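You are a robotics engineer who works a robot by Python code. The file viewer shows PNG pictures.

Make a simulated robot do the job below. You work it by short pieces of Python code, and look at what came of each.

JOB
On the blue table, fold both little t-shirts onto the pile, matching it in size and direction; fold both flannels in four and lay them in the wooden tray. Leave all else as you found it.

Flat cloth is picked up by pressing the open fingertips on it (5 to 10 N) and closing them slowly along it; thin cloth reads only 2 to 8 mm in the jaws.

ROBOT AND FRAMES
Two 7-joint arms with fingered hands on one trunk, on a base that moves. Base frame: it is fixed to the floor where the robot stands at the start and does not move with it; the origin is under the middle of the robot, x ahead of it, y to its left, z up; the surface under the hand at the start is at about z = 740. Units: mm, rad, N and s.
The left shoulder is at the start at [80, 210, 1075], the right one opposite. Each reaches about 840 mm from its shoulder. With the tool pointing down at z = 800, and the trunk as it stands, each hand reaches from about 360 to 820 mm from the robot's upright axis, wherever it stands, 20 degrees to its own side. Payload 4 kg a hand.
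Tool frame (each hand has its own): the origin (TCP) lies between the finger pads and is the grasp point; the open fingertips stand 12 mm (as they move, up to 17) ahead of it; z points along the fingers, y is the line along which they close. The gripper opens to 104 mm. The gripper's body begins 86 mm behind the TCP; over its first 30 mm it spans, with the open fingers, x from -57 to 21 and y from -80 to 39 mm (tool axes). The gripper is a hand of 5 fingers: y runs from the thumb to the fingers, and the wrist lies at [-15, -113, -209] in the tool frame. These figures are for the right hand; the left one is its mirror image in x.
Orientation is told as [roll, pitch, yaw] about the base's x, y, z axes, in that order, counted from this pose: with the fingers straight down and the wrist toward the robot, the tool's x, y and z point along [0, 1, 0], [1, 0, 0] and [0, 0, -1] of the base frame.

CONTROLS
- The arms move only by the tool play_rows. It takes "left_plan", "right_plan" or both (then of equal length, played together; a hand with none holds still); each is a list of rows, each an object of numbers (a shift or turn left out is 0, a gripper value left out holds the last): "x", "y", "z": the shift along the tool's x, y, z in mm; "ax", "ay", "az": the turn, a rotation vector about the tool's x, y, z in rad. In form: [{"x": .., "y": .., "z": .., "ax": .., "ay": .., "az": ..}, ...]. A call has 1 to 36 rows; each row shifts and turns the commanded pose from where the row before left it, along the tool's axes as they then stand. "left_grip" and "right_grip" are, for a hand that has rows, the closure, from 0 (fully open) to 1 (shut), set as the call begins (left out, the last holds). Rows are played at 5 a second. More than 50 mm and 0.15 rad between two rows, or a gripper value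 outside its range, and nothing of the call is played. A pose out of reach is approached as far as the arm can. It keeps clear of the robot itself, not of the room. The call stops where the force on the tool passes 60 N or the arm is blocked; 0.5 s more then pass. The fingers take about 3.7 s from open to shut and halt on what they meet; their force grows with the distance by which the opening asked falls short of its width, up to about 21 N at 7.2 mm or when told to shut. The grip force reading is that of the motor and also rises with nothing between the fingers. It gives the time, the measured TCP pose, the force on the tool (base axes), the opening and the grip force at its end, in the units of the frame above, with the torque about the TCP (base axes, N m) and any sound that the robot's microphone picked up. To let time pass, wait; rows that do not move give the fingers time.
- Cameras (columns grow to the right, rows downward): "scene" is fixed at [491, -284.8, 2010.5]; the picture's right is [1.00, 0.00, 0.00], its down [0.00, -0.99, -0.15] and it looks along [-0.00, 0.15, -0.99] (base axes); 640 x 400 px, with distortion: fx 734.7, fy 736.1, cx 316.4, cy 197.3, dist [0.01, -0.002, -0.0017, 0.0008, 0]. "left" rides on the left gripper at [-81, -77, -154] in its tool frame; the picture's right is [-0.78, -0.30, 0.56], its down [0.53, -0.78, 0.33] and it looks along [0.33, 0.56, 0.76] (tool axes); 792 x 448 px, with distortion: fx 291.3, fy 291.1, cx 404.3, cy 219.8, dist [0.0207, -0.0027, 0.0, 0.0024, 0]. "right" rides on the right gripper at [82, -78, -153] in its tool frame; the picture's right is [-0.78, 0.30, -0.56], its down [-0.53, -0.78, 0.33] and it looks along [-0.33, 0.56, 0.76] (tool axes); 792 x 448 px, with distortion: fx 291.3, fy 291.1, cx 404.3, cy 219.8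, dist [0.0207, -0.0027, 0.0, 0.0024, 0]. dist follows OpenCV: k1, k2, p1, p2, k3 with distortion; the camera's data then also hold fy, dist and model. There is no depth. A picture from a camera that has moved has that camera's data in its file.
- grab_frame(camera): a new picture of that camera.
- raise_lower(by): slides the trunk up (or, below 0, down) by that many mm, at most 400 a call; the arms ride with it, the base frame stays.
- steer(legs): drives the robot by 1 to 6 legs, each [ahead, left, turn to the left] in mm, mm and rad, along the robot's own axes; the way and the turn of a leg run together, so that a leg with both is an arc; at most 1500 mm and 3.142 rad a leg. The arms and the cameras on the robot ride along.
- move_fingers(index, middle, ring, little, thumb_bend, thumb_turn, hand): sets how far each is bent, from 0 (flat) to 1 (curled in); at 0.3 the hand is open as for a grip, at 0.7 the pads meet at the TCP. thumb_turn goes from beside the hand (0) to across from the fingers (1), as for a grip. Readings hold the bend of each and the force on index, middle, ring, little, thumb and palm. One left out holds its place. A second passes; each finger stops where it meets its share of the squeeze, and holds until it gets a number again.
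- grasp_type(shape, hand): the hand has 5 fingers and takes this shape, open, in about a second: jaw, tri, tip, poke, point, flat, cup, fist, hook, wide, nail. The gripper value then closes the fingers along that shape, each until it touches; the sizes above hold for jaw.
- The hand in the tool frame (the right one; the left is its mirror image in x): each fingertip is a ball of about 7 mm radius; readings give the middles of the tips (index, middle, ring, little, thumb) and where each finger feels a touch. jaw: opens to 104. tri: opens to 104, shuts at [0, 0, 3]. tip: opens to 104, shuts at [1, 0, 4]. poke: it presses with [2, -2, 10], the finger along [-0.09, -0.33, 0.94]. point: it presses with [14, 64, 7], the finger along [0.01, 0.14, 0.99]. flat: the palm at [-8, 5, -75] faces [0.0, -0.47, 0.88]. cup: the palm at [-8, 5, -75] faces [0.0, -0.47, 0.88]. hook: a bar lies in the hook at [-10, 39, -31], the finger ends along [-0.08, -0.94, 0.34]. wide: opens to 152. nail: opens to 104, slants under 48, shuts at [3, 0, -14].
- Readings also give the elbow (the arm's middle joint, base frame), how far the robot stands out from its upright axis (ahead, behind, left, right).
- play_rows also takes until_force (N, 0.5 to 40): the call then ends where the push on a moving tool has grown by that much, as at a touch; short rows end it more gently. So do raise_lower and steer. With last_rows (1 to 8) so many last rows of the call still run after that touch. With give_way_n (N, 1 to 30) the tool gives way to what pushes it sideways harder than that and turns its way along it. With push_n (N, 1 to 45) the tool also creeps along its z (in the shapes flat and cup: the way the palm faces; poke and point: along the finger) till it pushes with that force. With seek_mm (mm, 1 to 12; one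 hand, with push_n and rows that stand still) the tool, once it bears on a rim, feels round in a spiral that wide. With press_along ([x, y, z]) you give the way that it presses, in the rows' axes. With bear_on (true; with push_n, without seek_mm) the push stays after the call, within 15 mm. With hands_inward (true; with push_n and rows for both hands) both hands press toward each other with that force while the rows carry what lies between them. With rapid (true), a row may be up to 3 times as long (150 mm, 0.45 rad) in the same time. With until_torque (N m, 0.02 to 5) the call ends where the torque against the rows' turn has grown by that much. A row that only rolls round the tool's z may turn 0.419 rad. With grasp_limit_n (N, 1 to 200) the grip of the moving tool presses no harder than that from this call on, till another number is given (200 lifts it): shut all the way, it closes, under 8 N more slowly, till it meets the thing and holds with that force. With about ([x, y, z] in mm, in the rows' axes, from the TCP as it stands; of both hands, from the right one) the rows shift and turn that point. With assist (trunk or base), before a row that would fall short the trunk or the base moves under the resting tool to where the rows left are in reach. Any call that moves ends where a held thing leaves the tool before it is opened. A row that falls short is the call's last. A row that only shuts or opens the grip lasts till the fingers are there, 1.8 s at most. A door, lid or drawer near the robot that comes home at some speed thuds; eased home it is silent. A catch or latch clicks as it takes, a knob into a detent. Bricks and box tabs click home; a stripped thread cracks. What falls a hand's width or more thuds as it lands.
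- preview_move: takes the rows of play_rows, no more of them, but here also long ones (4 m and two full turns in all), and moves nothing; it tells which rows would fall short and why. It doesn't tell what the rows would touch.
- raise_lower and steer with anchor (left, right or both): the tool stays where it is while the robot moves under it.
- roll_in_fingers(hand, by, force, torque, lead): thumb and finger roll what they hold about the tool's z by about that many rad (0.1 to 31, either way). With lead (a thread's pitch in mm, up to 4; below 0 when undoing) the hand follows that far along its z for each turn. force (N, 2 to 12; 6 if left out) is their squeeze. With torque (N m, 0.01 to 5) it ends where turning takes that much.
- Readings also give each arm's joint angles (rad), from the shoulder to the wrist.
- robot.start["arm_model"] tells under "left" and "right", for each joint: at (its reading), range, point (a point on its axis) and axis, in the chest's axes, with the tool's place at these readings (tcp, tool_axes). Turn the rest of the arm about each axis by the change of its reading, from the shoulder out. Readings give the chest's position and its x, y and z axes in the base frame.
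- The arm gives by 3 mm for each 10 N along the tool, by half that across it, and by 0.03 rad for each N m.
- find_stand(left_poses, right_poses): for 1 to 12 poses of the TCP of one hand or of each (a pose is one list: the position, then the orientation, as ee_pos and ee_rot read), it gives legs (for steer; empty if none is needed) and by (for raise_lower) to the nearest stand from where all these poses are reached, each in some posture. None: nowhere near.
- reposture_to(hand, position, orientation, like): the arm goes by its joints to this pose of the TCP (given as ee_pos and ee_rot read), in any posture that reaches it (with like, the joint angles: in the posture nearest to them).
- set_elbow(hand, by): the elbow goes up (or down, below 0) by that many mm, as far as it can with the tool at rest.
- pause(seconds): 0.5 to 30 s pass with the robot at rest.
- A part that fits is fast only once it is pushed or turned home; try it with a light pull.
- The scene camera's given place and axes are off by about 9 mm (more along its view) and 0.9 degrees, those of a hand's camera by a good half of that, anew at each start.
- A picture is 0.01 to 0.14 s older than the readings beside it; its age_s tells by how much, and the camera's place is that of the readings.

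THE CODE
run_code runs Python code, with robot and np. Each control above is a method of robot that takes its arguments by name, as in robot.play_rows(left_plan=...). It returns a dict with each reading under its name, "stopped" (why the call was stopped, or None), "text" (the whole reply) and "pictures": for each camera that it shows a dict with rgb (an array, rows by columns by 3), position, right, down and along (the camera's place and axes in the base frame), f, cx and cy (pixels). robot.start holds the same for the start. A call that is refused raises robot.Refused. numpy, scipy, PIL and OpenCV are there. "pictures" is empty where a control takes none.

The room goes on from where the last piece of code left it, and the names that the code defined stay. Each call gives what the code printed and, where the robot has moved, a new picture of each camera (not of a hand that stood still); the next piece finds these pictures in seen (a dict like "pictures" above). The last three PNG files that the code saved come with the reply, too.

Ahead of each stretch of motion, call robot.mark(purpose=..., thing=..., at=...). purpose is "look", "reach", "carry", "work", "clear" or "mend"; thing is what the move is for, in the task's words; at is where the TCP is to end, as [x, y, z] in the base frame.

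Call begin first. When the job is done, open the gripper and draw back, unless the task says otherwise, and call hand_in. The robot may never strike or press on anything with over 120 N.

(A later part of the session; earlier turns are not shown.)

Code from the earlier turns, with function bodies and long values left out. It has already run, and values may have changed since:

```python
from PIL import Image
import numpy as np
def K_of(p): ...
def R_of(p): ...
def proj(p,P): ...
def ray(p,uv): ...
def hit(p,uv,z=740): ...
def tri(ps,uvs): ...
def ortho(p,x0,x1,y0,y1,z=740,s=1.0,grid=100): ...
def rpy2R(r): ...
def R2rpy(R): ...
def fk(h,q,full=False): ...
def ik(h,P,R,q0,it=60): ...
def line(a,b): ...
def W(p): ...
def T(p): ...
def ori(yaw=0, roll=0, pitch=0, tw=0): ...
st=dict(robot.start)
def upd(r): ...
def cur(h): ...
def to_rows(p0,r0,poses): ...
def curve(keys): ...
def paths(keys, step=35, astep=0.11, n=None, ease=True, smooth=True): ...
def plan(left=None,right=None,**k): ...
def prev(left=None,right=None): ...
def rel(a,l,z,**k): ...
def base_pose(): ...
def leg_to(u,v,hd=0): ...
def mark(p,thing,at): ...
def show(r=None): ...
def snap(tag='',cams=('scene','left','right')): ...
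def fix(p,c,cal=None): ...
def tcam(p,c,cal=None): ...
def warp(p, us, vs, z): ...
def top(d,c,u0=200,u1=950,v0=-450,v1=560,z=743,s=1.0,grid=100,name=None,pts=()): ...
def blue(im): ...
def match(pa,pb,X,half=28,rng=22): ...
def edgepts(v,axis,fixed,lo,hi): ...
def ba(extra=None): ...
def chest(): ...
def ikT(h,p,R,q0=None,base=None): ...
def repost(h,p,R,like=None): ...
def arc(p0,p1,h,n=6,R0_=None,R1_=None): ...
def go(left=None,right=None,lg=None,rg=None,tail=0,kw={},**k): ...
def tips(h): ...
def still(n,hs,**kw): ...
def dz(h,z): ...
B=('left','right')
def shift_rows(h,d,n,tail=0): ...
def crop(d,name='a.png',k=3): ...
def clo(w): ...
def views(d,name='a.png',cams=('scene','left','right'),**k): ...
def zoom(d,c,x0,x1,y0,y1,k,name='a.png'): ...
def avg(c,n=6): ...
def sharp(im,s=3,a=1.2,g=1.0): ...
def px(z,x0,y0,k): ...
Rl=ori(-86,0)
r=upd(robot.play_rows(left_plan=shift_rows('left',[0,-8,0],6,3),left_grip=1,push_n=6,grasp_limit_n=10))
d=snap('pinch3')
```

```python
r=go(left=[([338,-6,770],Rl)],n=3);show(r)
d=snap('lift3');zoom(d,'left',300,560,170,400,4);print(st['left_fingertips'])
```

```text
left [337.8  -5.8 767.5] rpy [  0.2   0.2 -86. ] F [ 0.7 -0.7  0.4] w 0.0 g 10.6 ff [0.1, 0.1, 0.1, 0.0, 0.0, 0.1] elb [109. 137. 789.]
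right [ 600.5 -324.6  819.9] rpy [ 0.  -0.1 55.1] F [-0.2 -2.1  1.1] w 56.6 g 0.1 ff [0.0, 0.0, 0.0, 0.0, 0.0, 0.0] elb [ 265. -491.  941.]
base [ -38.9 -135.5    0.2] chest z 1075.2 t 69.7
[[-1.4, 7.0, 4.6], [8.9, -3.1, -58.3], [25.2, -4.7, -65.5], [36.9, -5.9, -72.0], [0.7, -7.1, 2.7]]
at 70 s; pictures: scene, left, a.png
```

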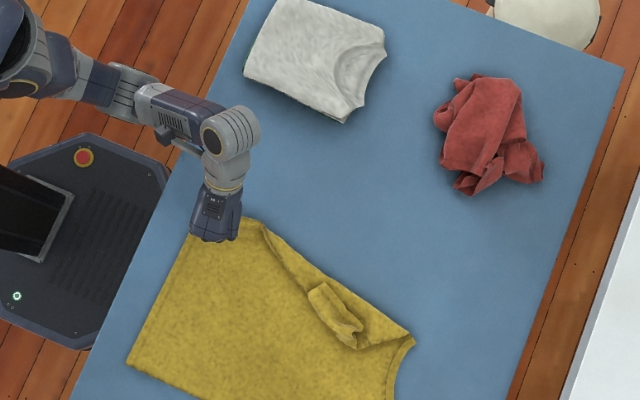

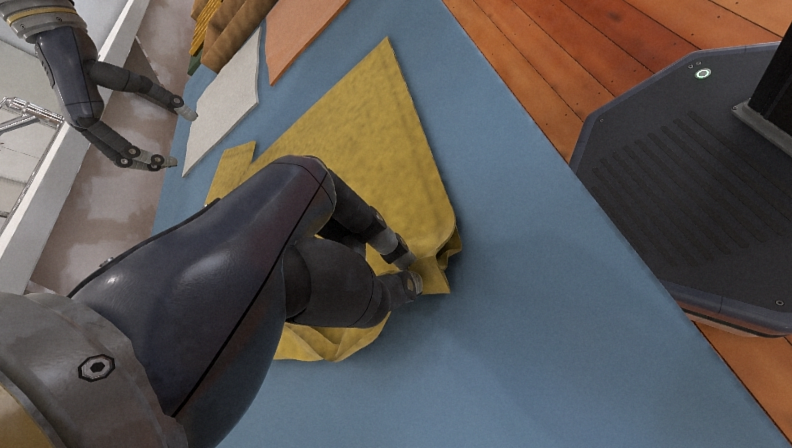

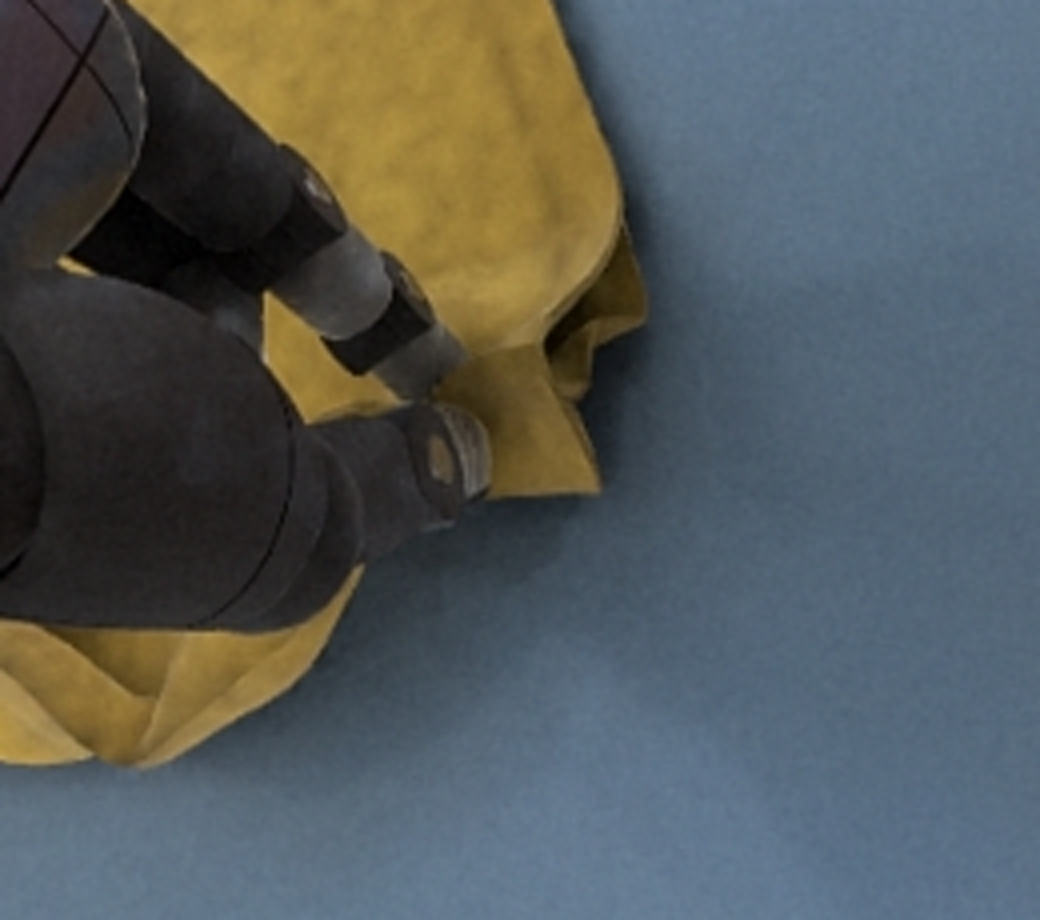

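```python
Lk=[([338,-28,779],ori(-86,0,-5)),([338,-55,775],ori(-86,0,-12)),([338,-72,765],ori(-86,0,-15))]
r=go(left=Lk,step=15);show(r)
d=snap('fold1e');views(d,z=746,u0=250,u1=760,v0=-250,v1=100,s=1.8,cams=('scene','left'),grid=50);zoom(d,'left',300,560,170,400,4,'b.png');
```

```text
left [337.8 -71.8 765.3] rpy [  0.  15. -86.] F [-0.1  0.5  0.9] w 0.0 g 9.3 ff [0.0, 0.0, 0.0, 0.0, 0.0, 0.0] elb [165. 131. 807.]
right [ 600.4 -324.8  819.8] rpy [ 0.  -0.1 55.1] F [-0.2 -2.1  1. ] w 56.6 g 0.1 ff [0.0, 0.0, 0.0, 0.1, 0.0, 0.0] elb [ 265. -491.  940.]
base [ -38.9 -135.5    0.2] chest z 1075.3 t 71.7
at 72 s; pictures: scene, left, a.png, b.png
```

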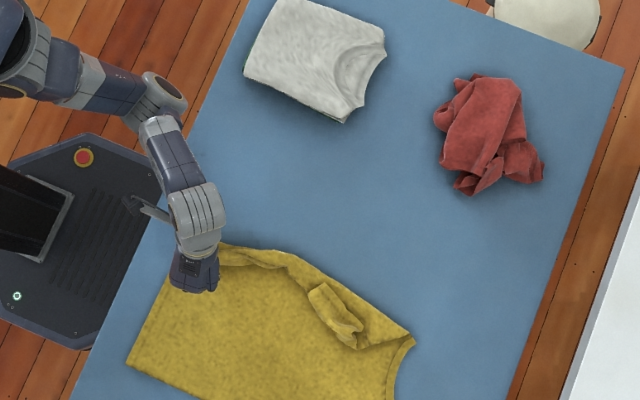

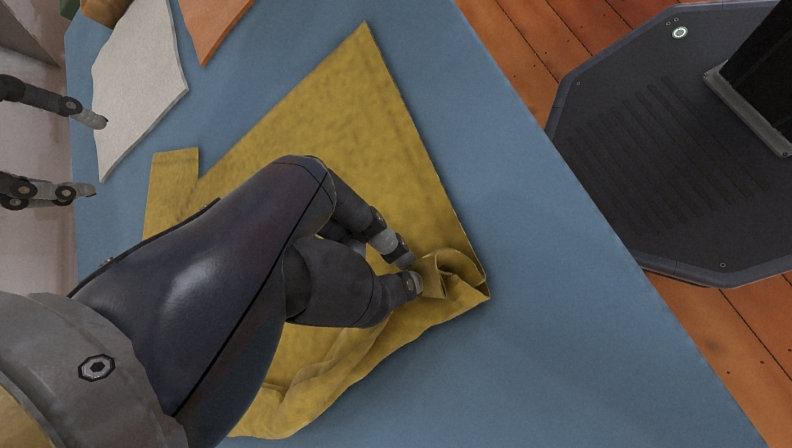

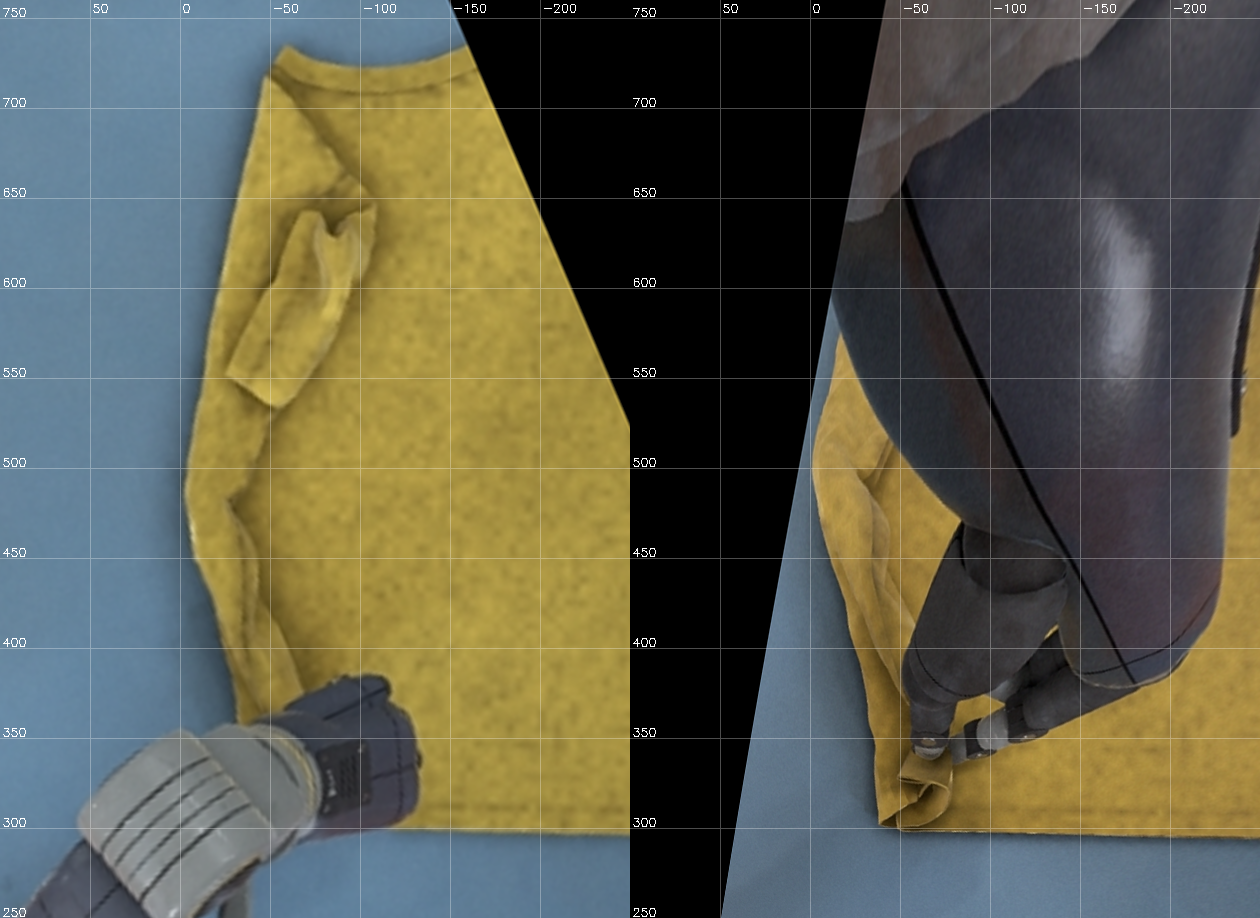

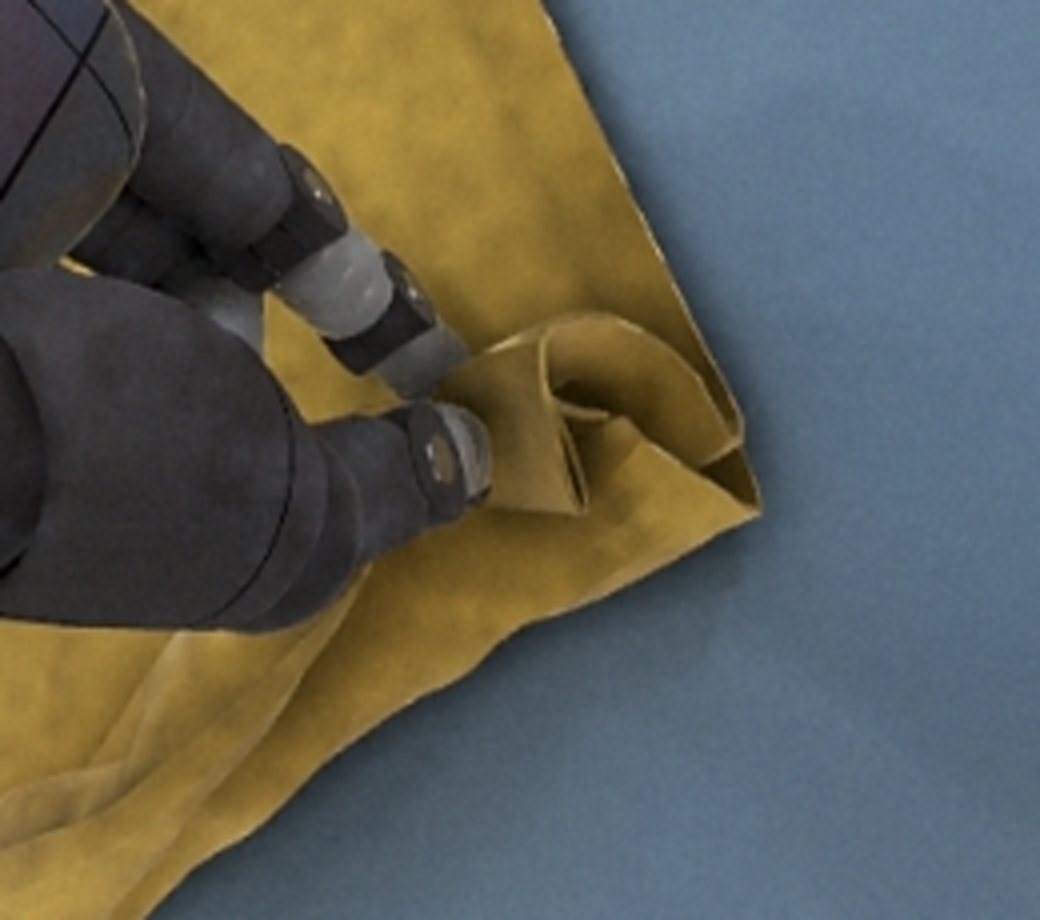

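```python
Rl=ori(-86,0,-15)
r=go(left=[([324,-80,760],Rl)],n=3)
d=snap('x');a=top(d,'scene',z=746,u0=250,u1=760,v0=-250,v1=100,s=1.6,grid=50)
mark('clear','yellow t-shirt',[330,-120,800])
r=go(left=[([324,-92,759],Rl),([324,-112,761],Rl),([330,-128,800],ori(-70,0,-5))],lg=clo(24),step=12);show(r)
d=snap('rel1e');Image.fromarray(np.hstack([a]+[top(d,c,z=746,u0=250,u1=760,v0=-250,v1=100,s=1.6,grid=50) for c in('scene','left')])).save('a.png')
```

```text
left [ 330.1 -127.9  799.6] rpy [ -0.2   5.5 -70. ] F [0.1 0.  0.6] w 26.6 g 0.1 ff [0.0, 0.0, 0.0, 0.0, 0.0, 0.1] elb [163. 112. 803.]
right [ 600.5 -325.   819.7] rpy [ 0.  -0.1 55.1] F [-0.2 -2.1  1. ] w 56.6 g 0.0 ff [0.0, 0.1, 0.0, 0.1, 0.0, 0.1] elb [ 265. -491.  941.]
base [ -38.9 -135.5    0.2] chest z 1075.3 t 75.2
at 75 s; pictures: scene, left, a.png
```

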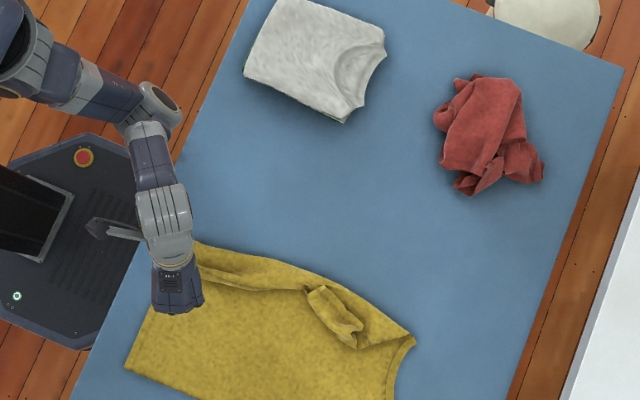

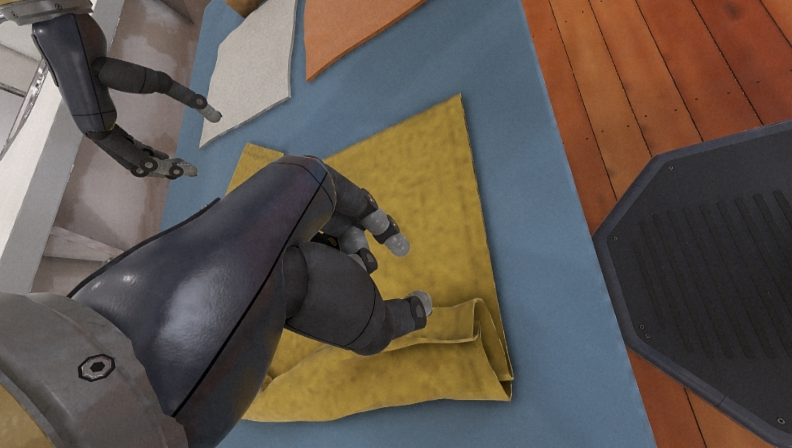

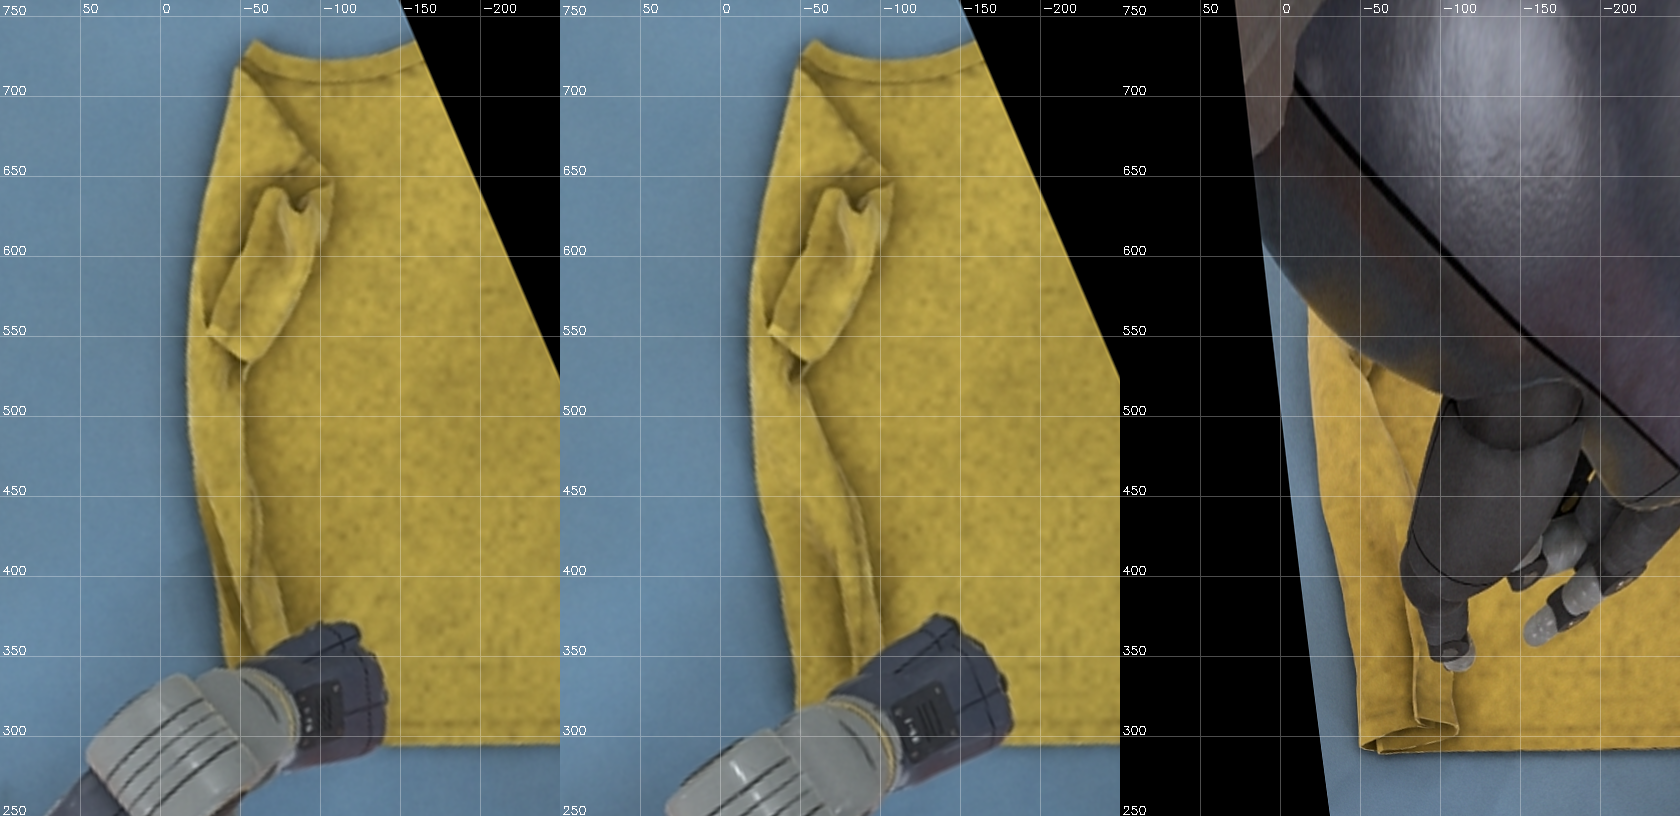

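```python
mark('mend','yellow t-shirt',[585,-60,790])
r=go(left=[([450,-85,820],ori(-65)),([585,-55,795],ori(-65))],lg=clo(50));show(r)
d=snap('hov3');views(d,z=755,u0=480,u1=760,v0=-170,v1=30,s=3,cams=('scene','left','right'),grid=20)
```

```text
left [585.  -55.  795.7] rpy [ -0.   -0.1 -65. ] F [-0.7 -0.2  0.3] w 50.7 g 0.0 ff [0.0, 0.0, 0.0, 0.1, 0.0, 0.0] elb [276. 127. 897.]
right [ 600.4 -324.8  819.8] rpy [ 0.  -0.1 55.1] F [-0.2 -2.1  1. ] w 56.6 g 0.0 ff [0.0, 0.1, 0.0, 0.0, 0.1, 0.0] elb [ 265. -491.  941.]
base [ -38.9 -135.5    0.2] chest z 1075.8 t 77.7
at 78 s; pictures: scene, left, a.png
```

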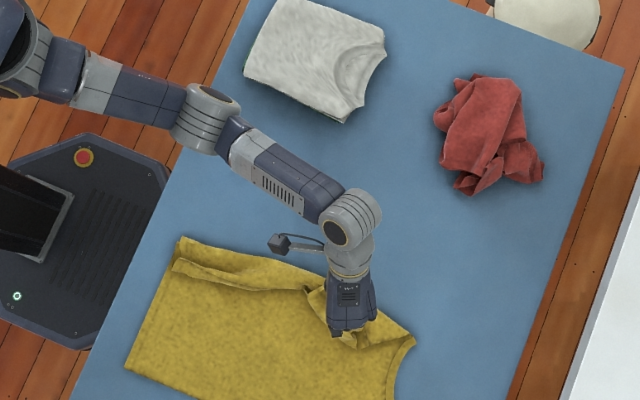

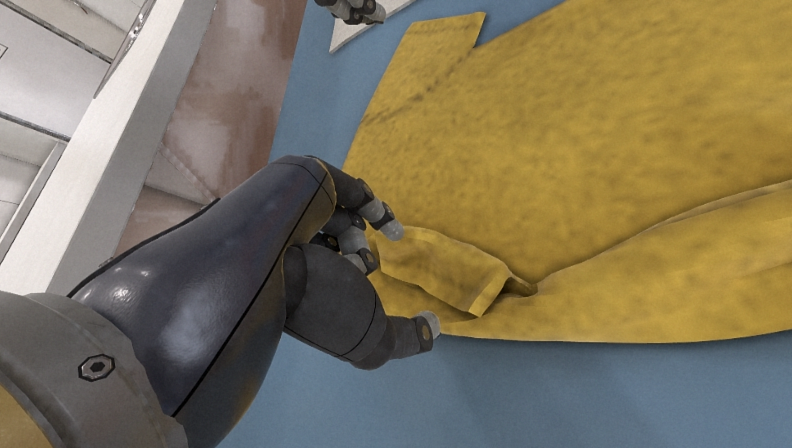

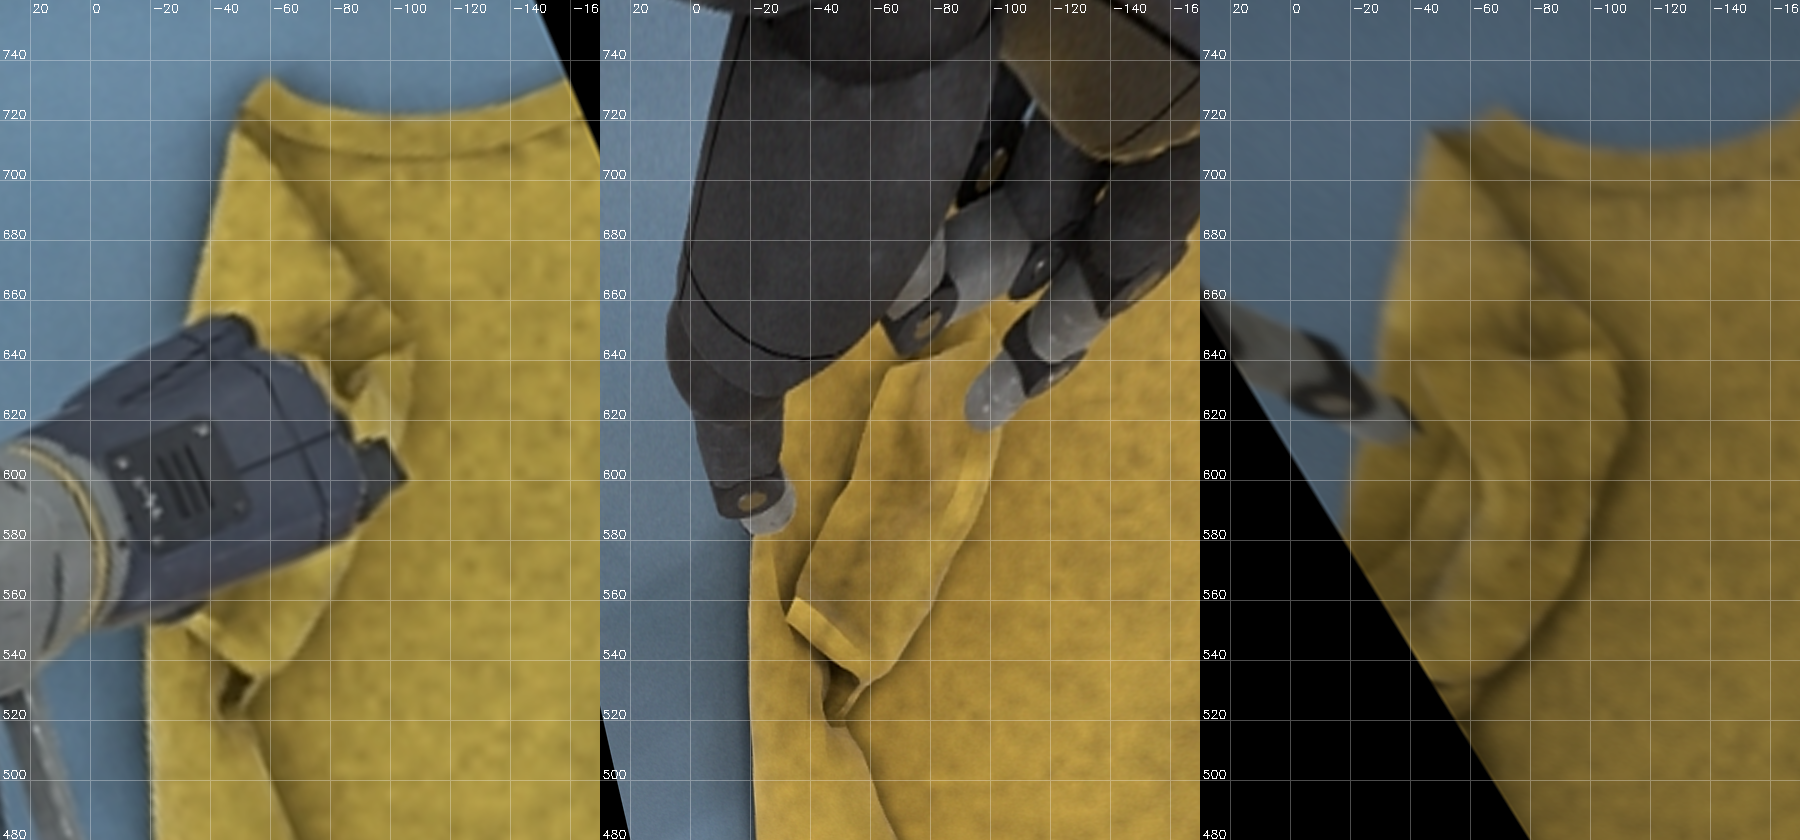

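```python
Rl=ori(-92)
r=go(left=[([575,-64,778],Rl),([574,-66,757.5],Rl)],step=20);show(r)
r=upd(robot.play_rows(left_plan=shift_rows('left',[0,-12,0],8,2),left_grip=1,grasp_limit_n=10));show(r)
print(st['left_fingertips'])
r=go(left=[([584,-88,766],Rl),([596,-100,765],Rl)],step=12)
d=snap('slv');views(d,z=747,u0=280,u1=760,v0=-200,v1=30,s=2,cams=('scene','left','right'),grid=50)
```

```text
left [573.8 -65.5 757.3] rpy [  0.   -0.1 -91.8] F [-0.1 -2.4  2.5] w 51.1 g 0.1 ff [0.0, 0.0, 0.1, 0.0, 0.0, 0.0] elb [298. 109. 924.]
right [ 600.5 -324.8  819.7] rpy [ 0.  -0.1 55.1] F [-0.2 -2.2  1. ] w 56.6 g 0.1 ff [0.0, 0.0, 0.0, 0.0, 0.1, 0.0] elb [ 265. -491.  941.]
base [ -38.9 -135.5    0. ] chest z 1075.8 t 80.1
left [573.4 -77.1 757.1] rpy [  0.   -0.1 -91.8] F [0.7 0.3 1.3] w 0.0 g 9.9 ff [0.0, 0.0, 0.0, 0.0, 0.0, 0.0] elb [299. 103. 924.]
right [ 600.5 -324.8  819.8] rpy [ 0.  -0.1 55.1] F [-0.2 -2.1  1. ] w 56.6 g 0.1 ff [0.0, 0.1, 0.1, 0.0, 0.1, 0.0] elb [ 265. -491.  941.]
base [ -38.9 -135.5    0.2] chest z 1075.8 t 82.6
[[-0.6, 6.1, 4.8], [9.3, -3.8, -48.4], [25.4, -7.5, -56.1], [37.0, -8.1, -62.5], [0.0, -10.7, 4.2]]
at 84 s; pictures: scene, left, a.png
```

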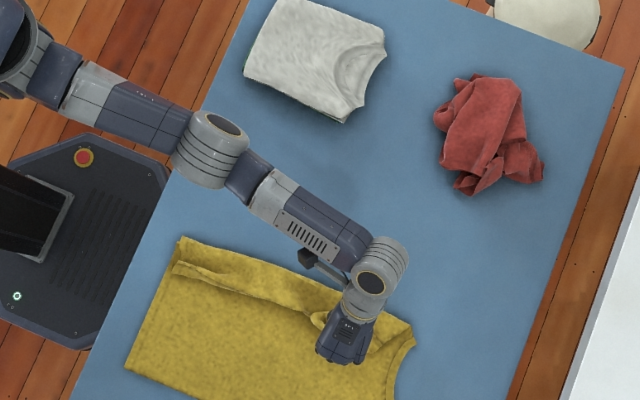

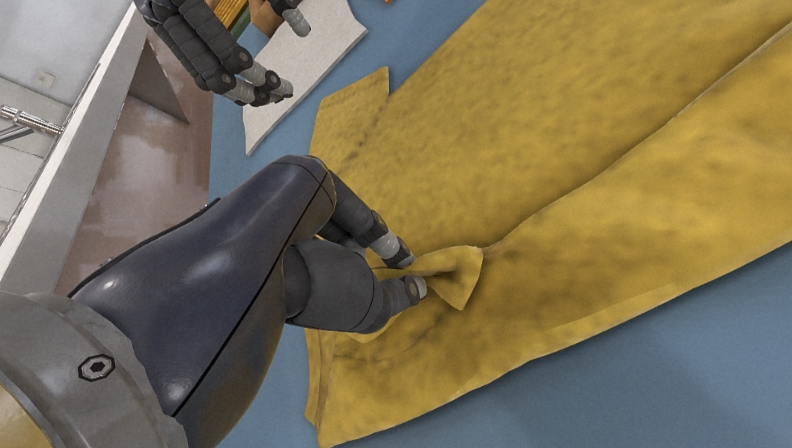

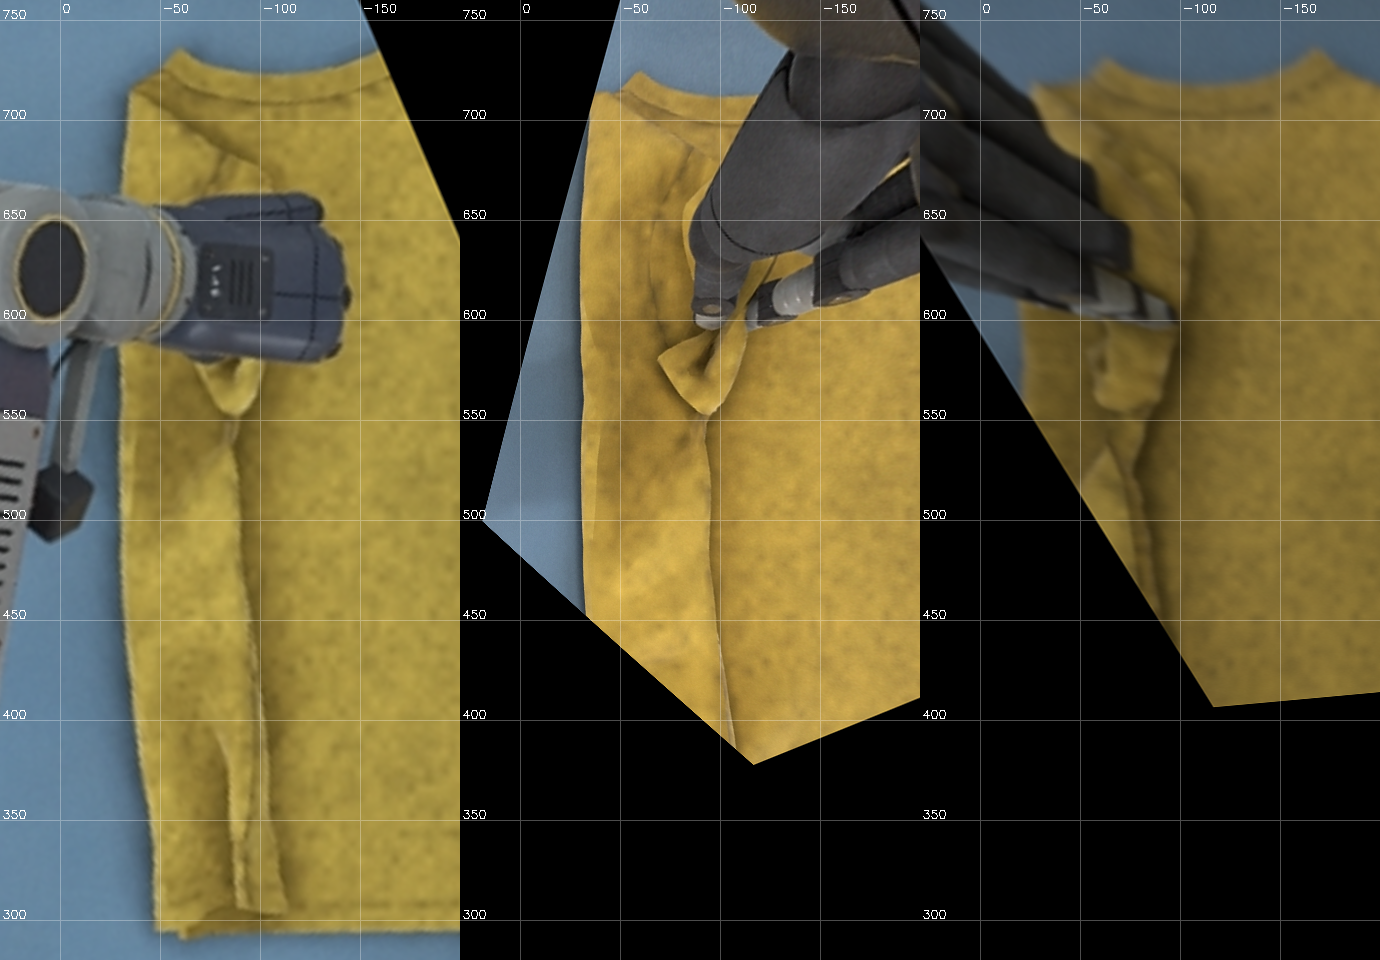

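```python
r=go(left=[([604,-101,760],Rl)],n=2)
mark('clear','yellow t-shirt',[590,-130,800])
r=still(4,['left'],left_grip=clo(28))
r=go(left=[([602,-125,761],Rl),([570,-135,805],Rl)],step=22)
r=upd(robot.grasp_type(shape='tip',hand='right'))
d=snap('leftdone');views(d,z=744,u0=250,u1=780,v0=-420,v1=10,s=1.4,grid=50)
Lk=[([450,-200,810],ori(-90)),([335,-268,790],ori(-90)),([335,-268,753],ori(-90)),([335,-230,780],ori(-90,0,10)),([335,-190,765],ori(-90,0,20))]
Rk=[([600,-325,810],ori(60)),([605,-318,790],ori(60)),([605,-318,753],ori(60)),([605,-210,830],ori(60)),([605,-100,765],ori(60))]
print(prev(Lk,Rk))
```

```text
every row is in reach
left fingertips at the last pose, as now bent (base frame): [[231.0, -322.0, 769.0], [255.0, -287.0, 809.0], [272.0, -288.0, 816.0], [283.0, -289.0, 821.0], [246.0, -284.0, 756.0]]
right fingertips at the last pose, as now bent (base frame): [[569.0, -284.0, 763.0], [525.0, -329.0, 812.0], [532.0, -344.0, 820.0], [538.0, -353.0, 827.0], [476.0, -356.0, 763.0]]
at 92 s; pictures: scene, right, left, a.png
```

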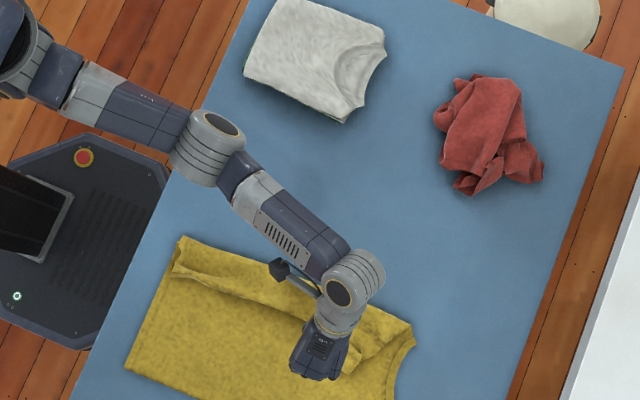

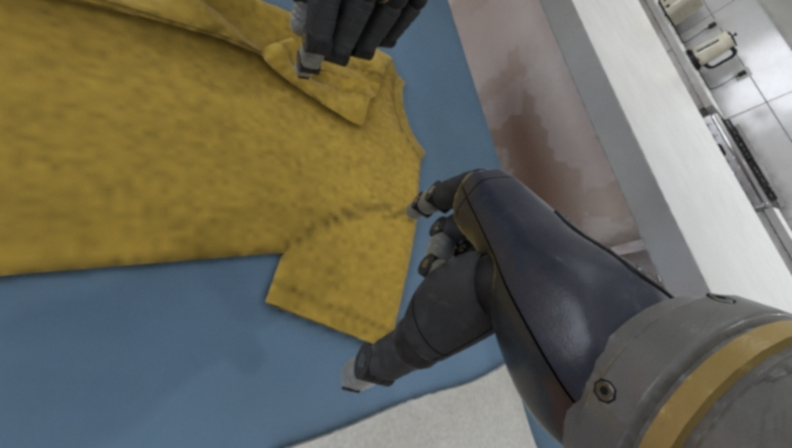

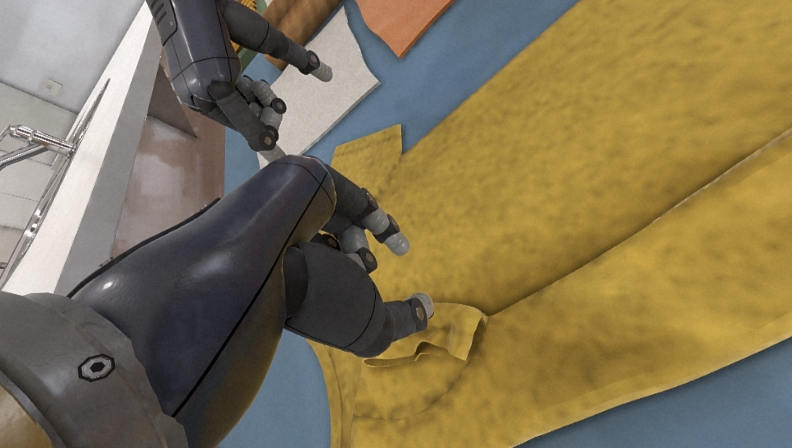

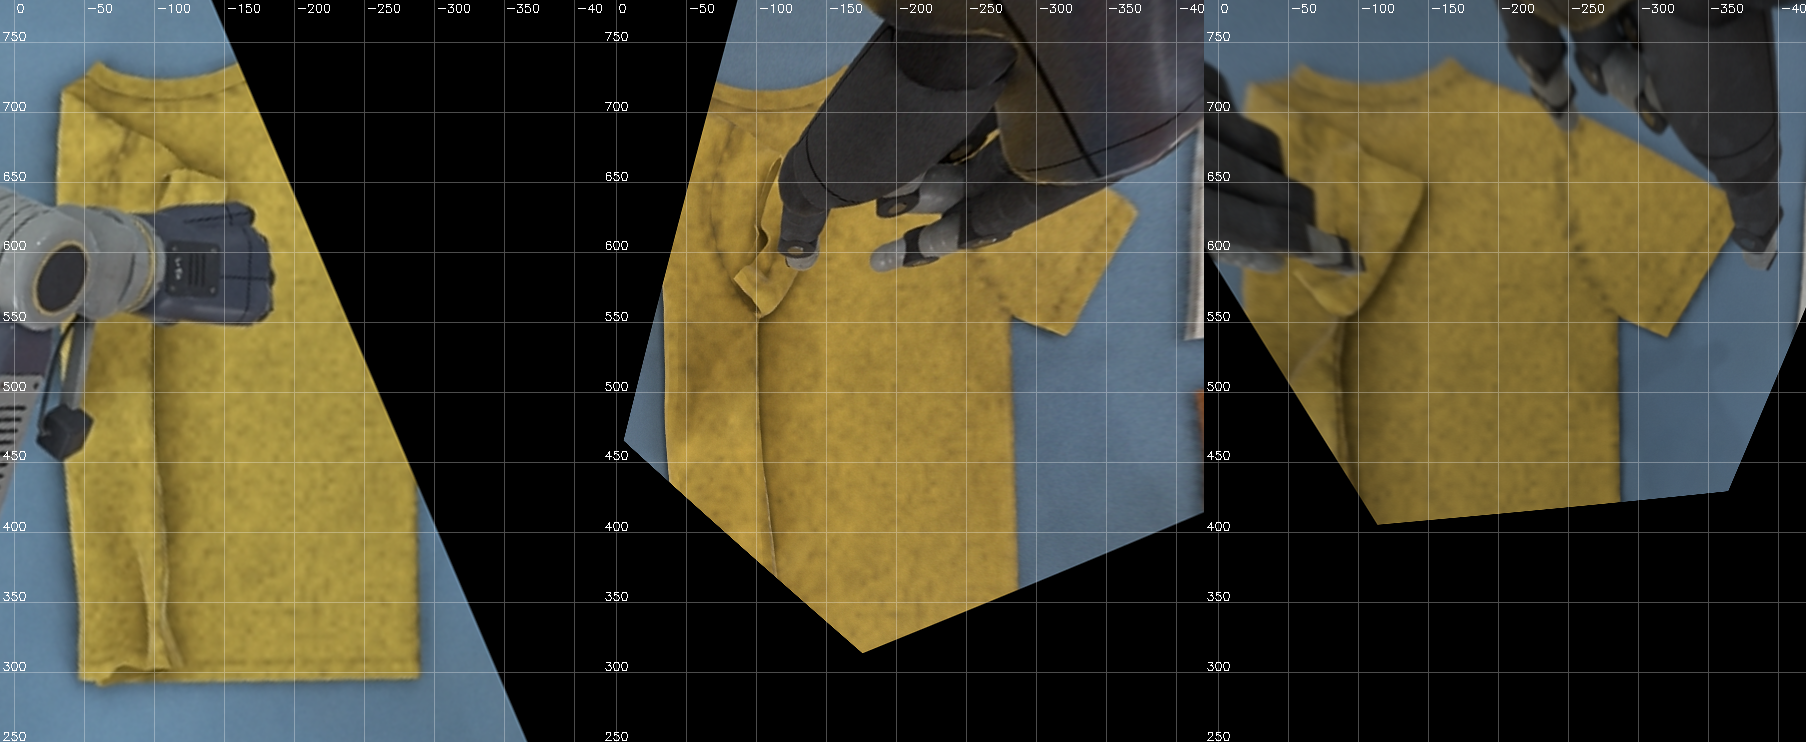

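```python
def ydir(R): return R[:,1]
def press(hs,n=4,f=7): return still(n,hs,push_n=f)
def close(sh,n=7,tail=3,f=6,lim=10):
    a={}
    for h,v in sh.items(): a[h+'_plan']=[dict(y=float(v)/n)]*n+[{}]*tail;a[h+'_grip']=1
    kw=dict(push_n=f) if f else {}
    r=upd(robot.play_rows(**a,**kw,grasp_limit_n=lim))
    if r['stopped']: print('STOPPED',r['stopped'])
    for h in sh: print(h,'tips',tips(h)[[0,4]].round(1).tolist(),'w',st[h+'_gripper_width'],'g',st[h+'_grip_force'])
    return r
mark('reach','yellow t-shirt',[328,-262,752])
Rl=ori(-90);Rr_=ori(60)
r=go(left=[([440,-205,812],Rl),([330,-261,785],Rl),([328,-262,762],Rl),([328,-262,753.5],Rl)],right=[([606,-326,805],Rr_),([610,-327,785],Rr_),([610.5,-327.5,762],Rr_),([610.5,-327.5,753.5],Rr_)],lg=clo(33),rg=clo(37),step=25)
r=press(B);show(r)
for h in B: print(tips(h)[[0,4]].round())
r=close({'left':-12,'right':10})
d=snap('pinchR');crop(d)
```

```text
left [ 327.6 -262.   751.4] rpy [ -0.1  -0.2 -90.3] F [-1.1  1.1  8.5] w 34.0 g 0.2 ff [0.0, 0.0, 0.0, 0.0, 0.0, 0.0] elb [193.  70. 816.]
right [ 610.8 -327.3  753.2] rpy [-0.1  0.3 59.9] F [-2.1 -0.6  6.4] w 38.1 g 0.0 ff [0.0, 0.0, 0.0, 0.1, 0.0, 0.0] elb [ 270. -471.  928.]
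base [ -38.9 -135.5    0. ] chest z 1075.5 t 97.7
[[ 328. -286.  747.]
 [ 328. -237.  749.]]
[[ 623. -306.  749.]
 [ 597. -350.  752.]]
left tips [[324.1, -252.2, 748.7], [326.4, -238.9, 748.9]] w 0.0 g 10.2
right tips [[609.7, -314.8, 750.6], [615.3, -328.7, 751.3]] w 0.0 g 10.1
at 102 s; pictures: scene, right, left, a.png
```

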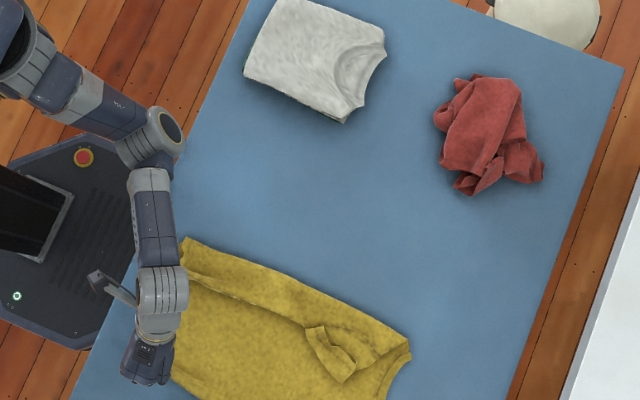

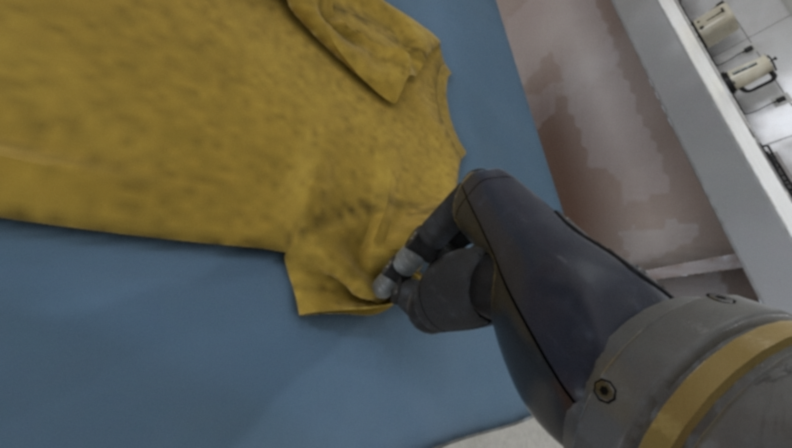

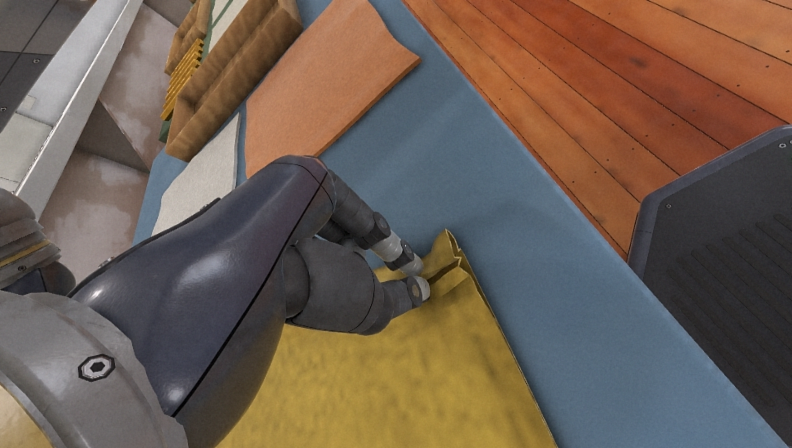

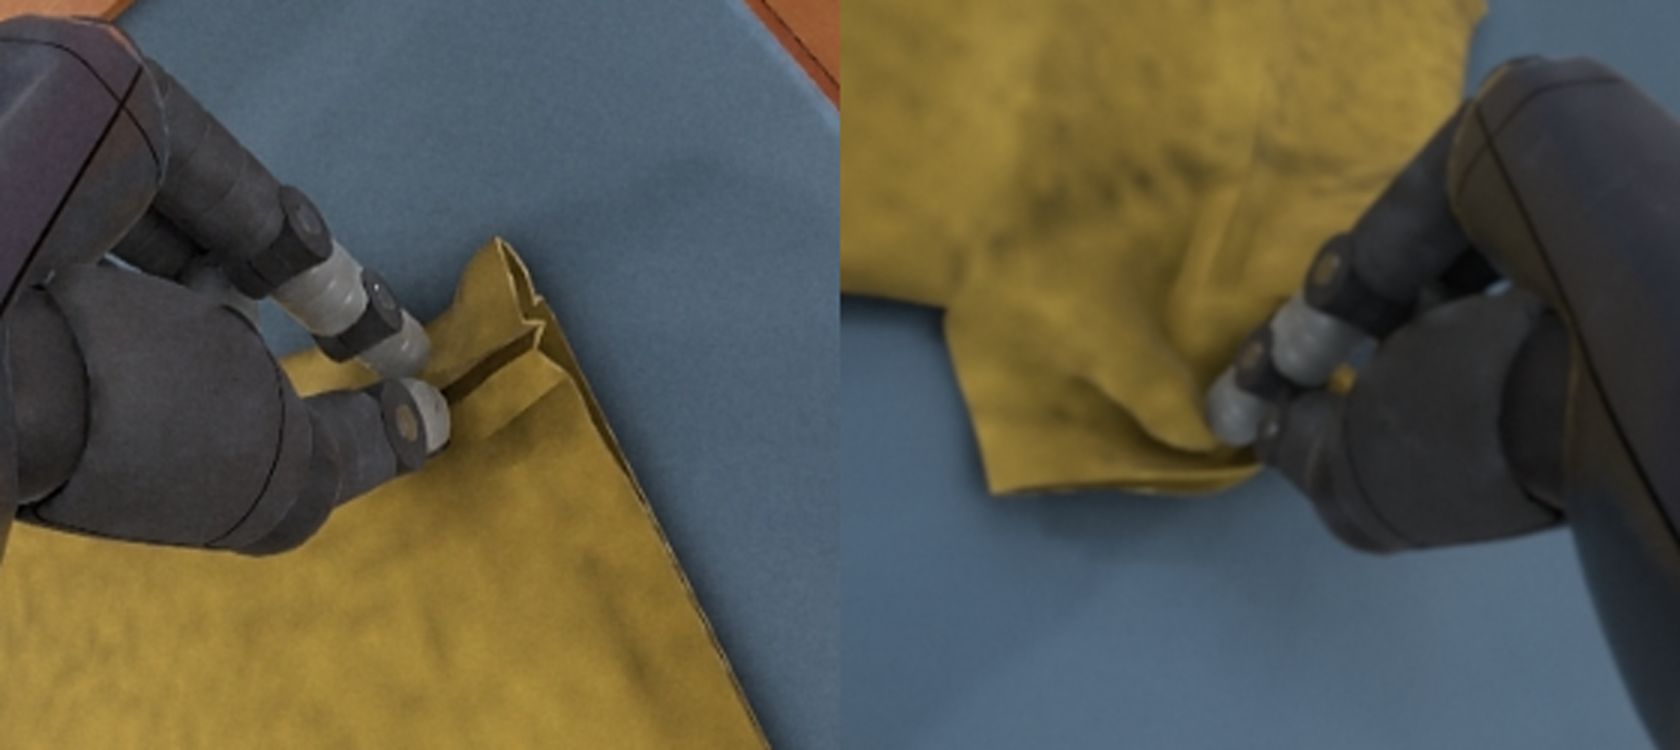

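```python
print(st['right_fingertips'],st['left_fingertips'])
mark('work','yellow t-shirt',[615,-150,765])
r=go(left=[([327,-246,763],Rl)],right=[([615,-312,780],Rr_)],n=3);show(r)
print(st['right_fingertips'],st['left_fingertips'])
d=snap('liftR');crop(d,'b.png');views(d,z=744,u0=250,u1=780,v0=-420,v1=10,s=1.4,grid=50)
```

```text
[[6.5, 0.9, 2.4], [-9.7, -3.9, -55.2], [-24.0, -6.4, -62.1], [-35.5, -6.7, -67.7], [-5.3, -8.4, 1.7]] [[-3.4, 1.6, 4.1], [8.9, -4.1, -53.9], [24.0, -6.9, -61.6], [35.9, -7.3, -67.2], [-1.2, -11.7, 3.8]]
left [ 327.1 -245.5  761.2] rpy [  0.2   0.1 -89.8] F [-1.  -0.5  0.2] w 0.0 g 9.8 ff [0.0, 0.1, 0.0, 0.1, 0.1, 0.0] elb [188.  75. 814.]
right [ 614.9 -312.3  779.7] rpy [-0.2 -0.2 59.9] F [-1.9 -1.   1.2] w 0.0 g 3.4 ff [0.1, 0.0, 0.0, 0.1, 0.0, 0.1] elb [ 276. -469.  936.]
base [ -38.9 -135.5    0.2] chest z 1075.4 t 103.4
[[4.1, -6.2, 0.9], [-9.3, -3.8, -50.6], [-25.8, -6.4, -58.3], [-36.9, -7.8, -64.9], [-6.2, -1.2, 0.9]] [[-3.4, 1.6, 4.1], [8.7, -2.8, -58.4], [25.2, -4.6, -66.0], [37.2, -5.0, -70.0], [-1.2, -11.7, 3.8]]
at 104 s; pictures: scene, right, left, b.png, a.png
```

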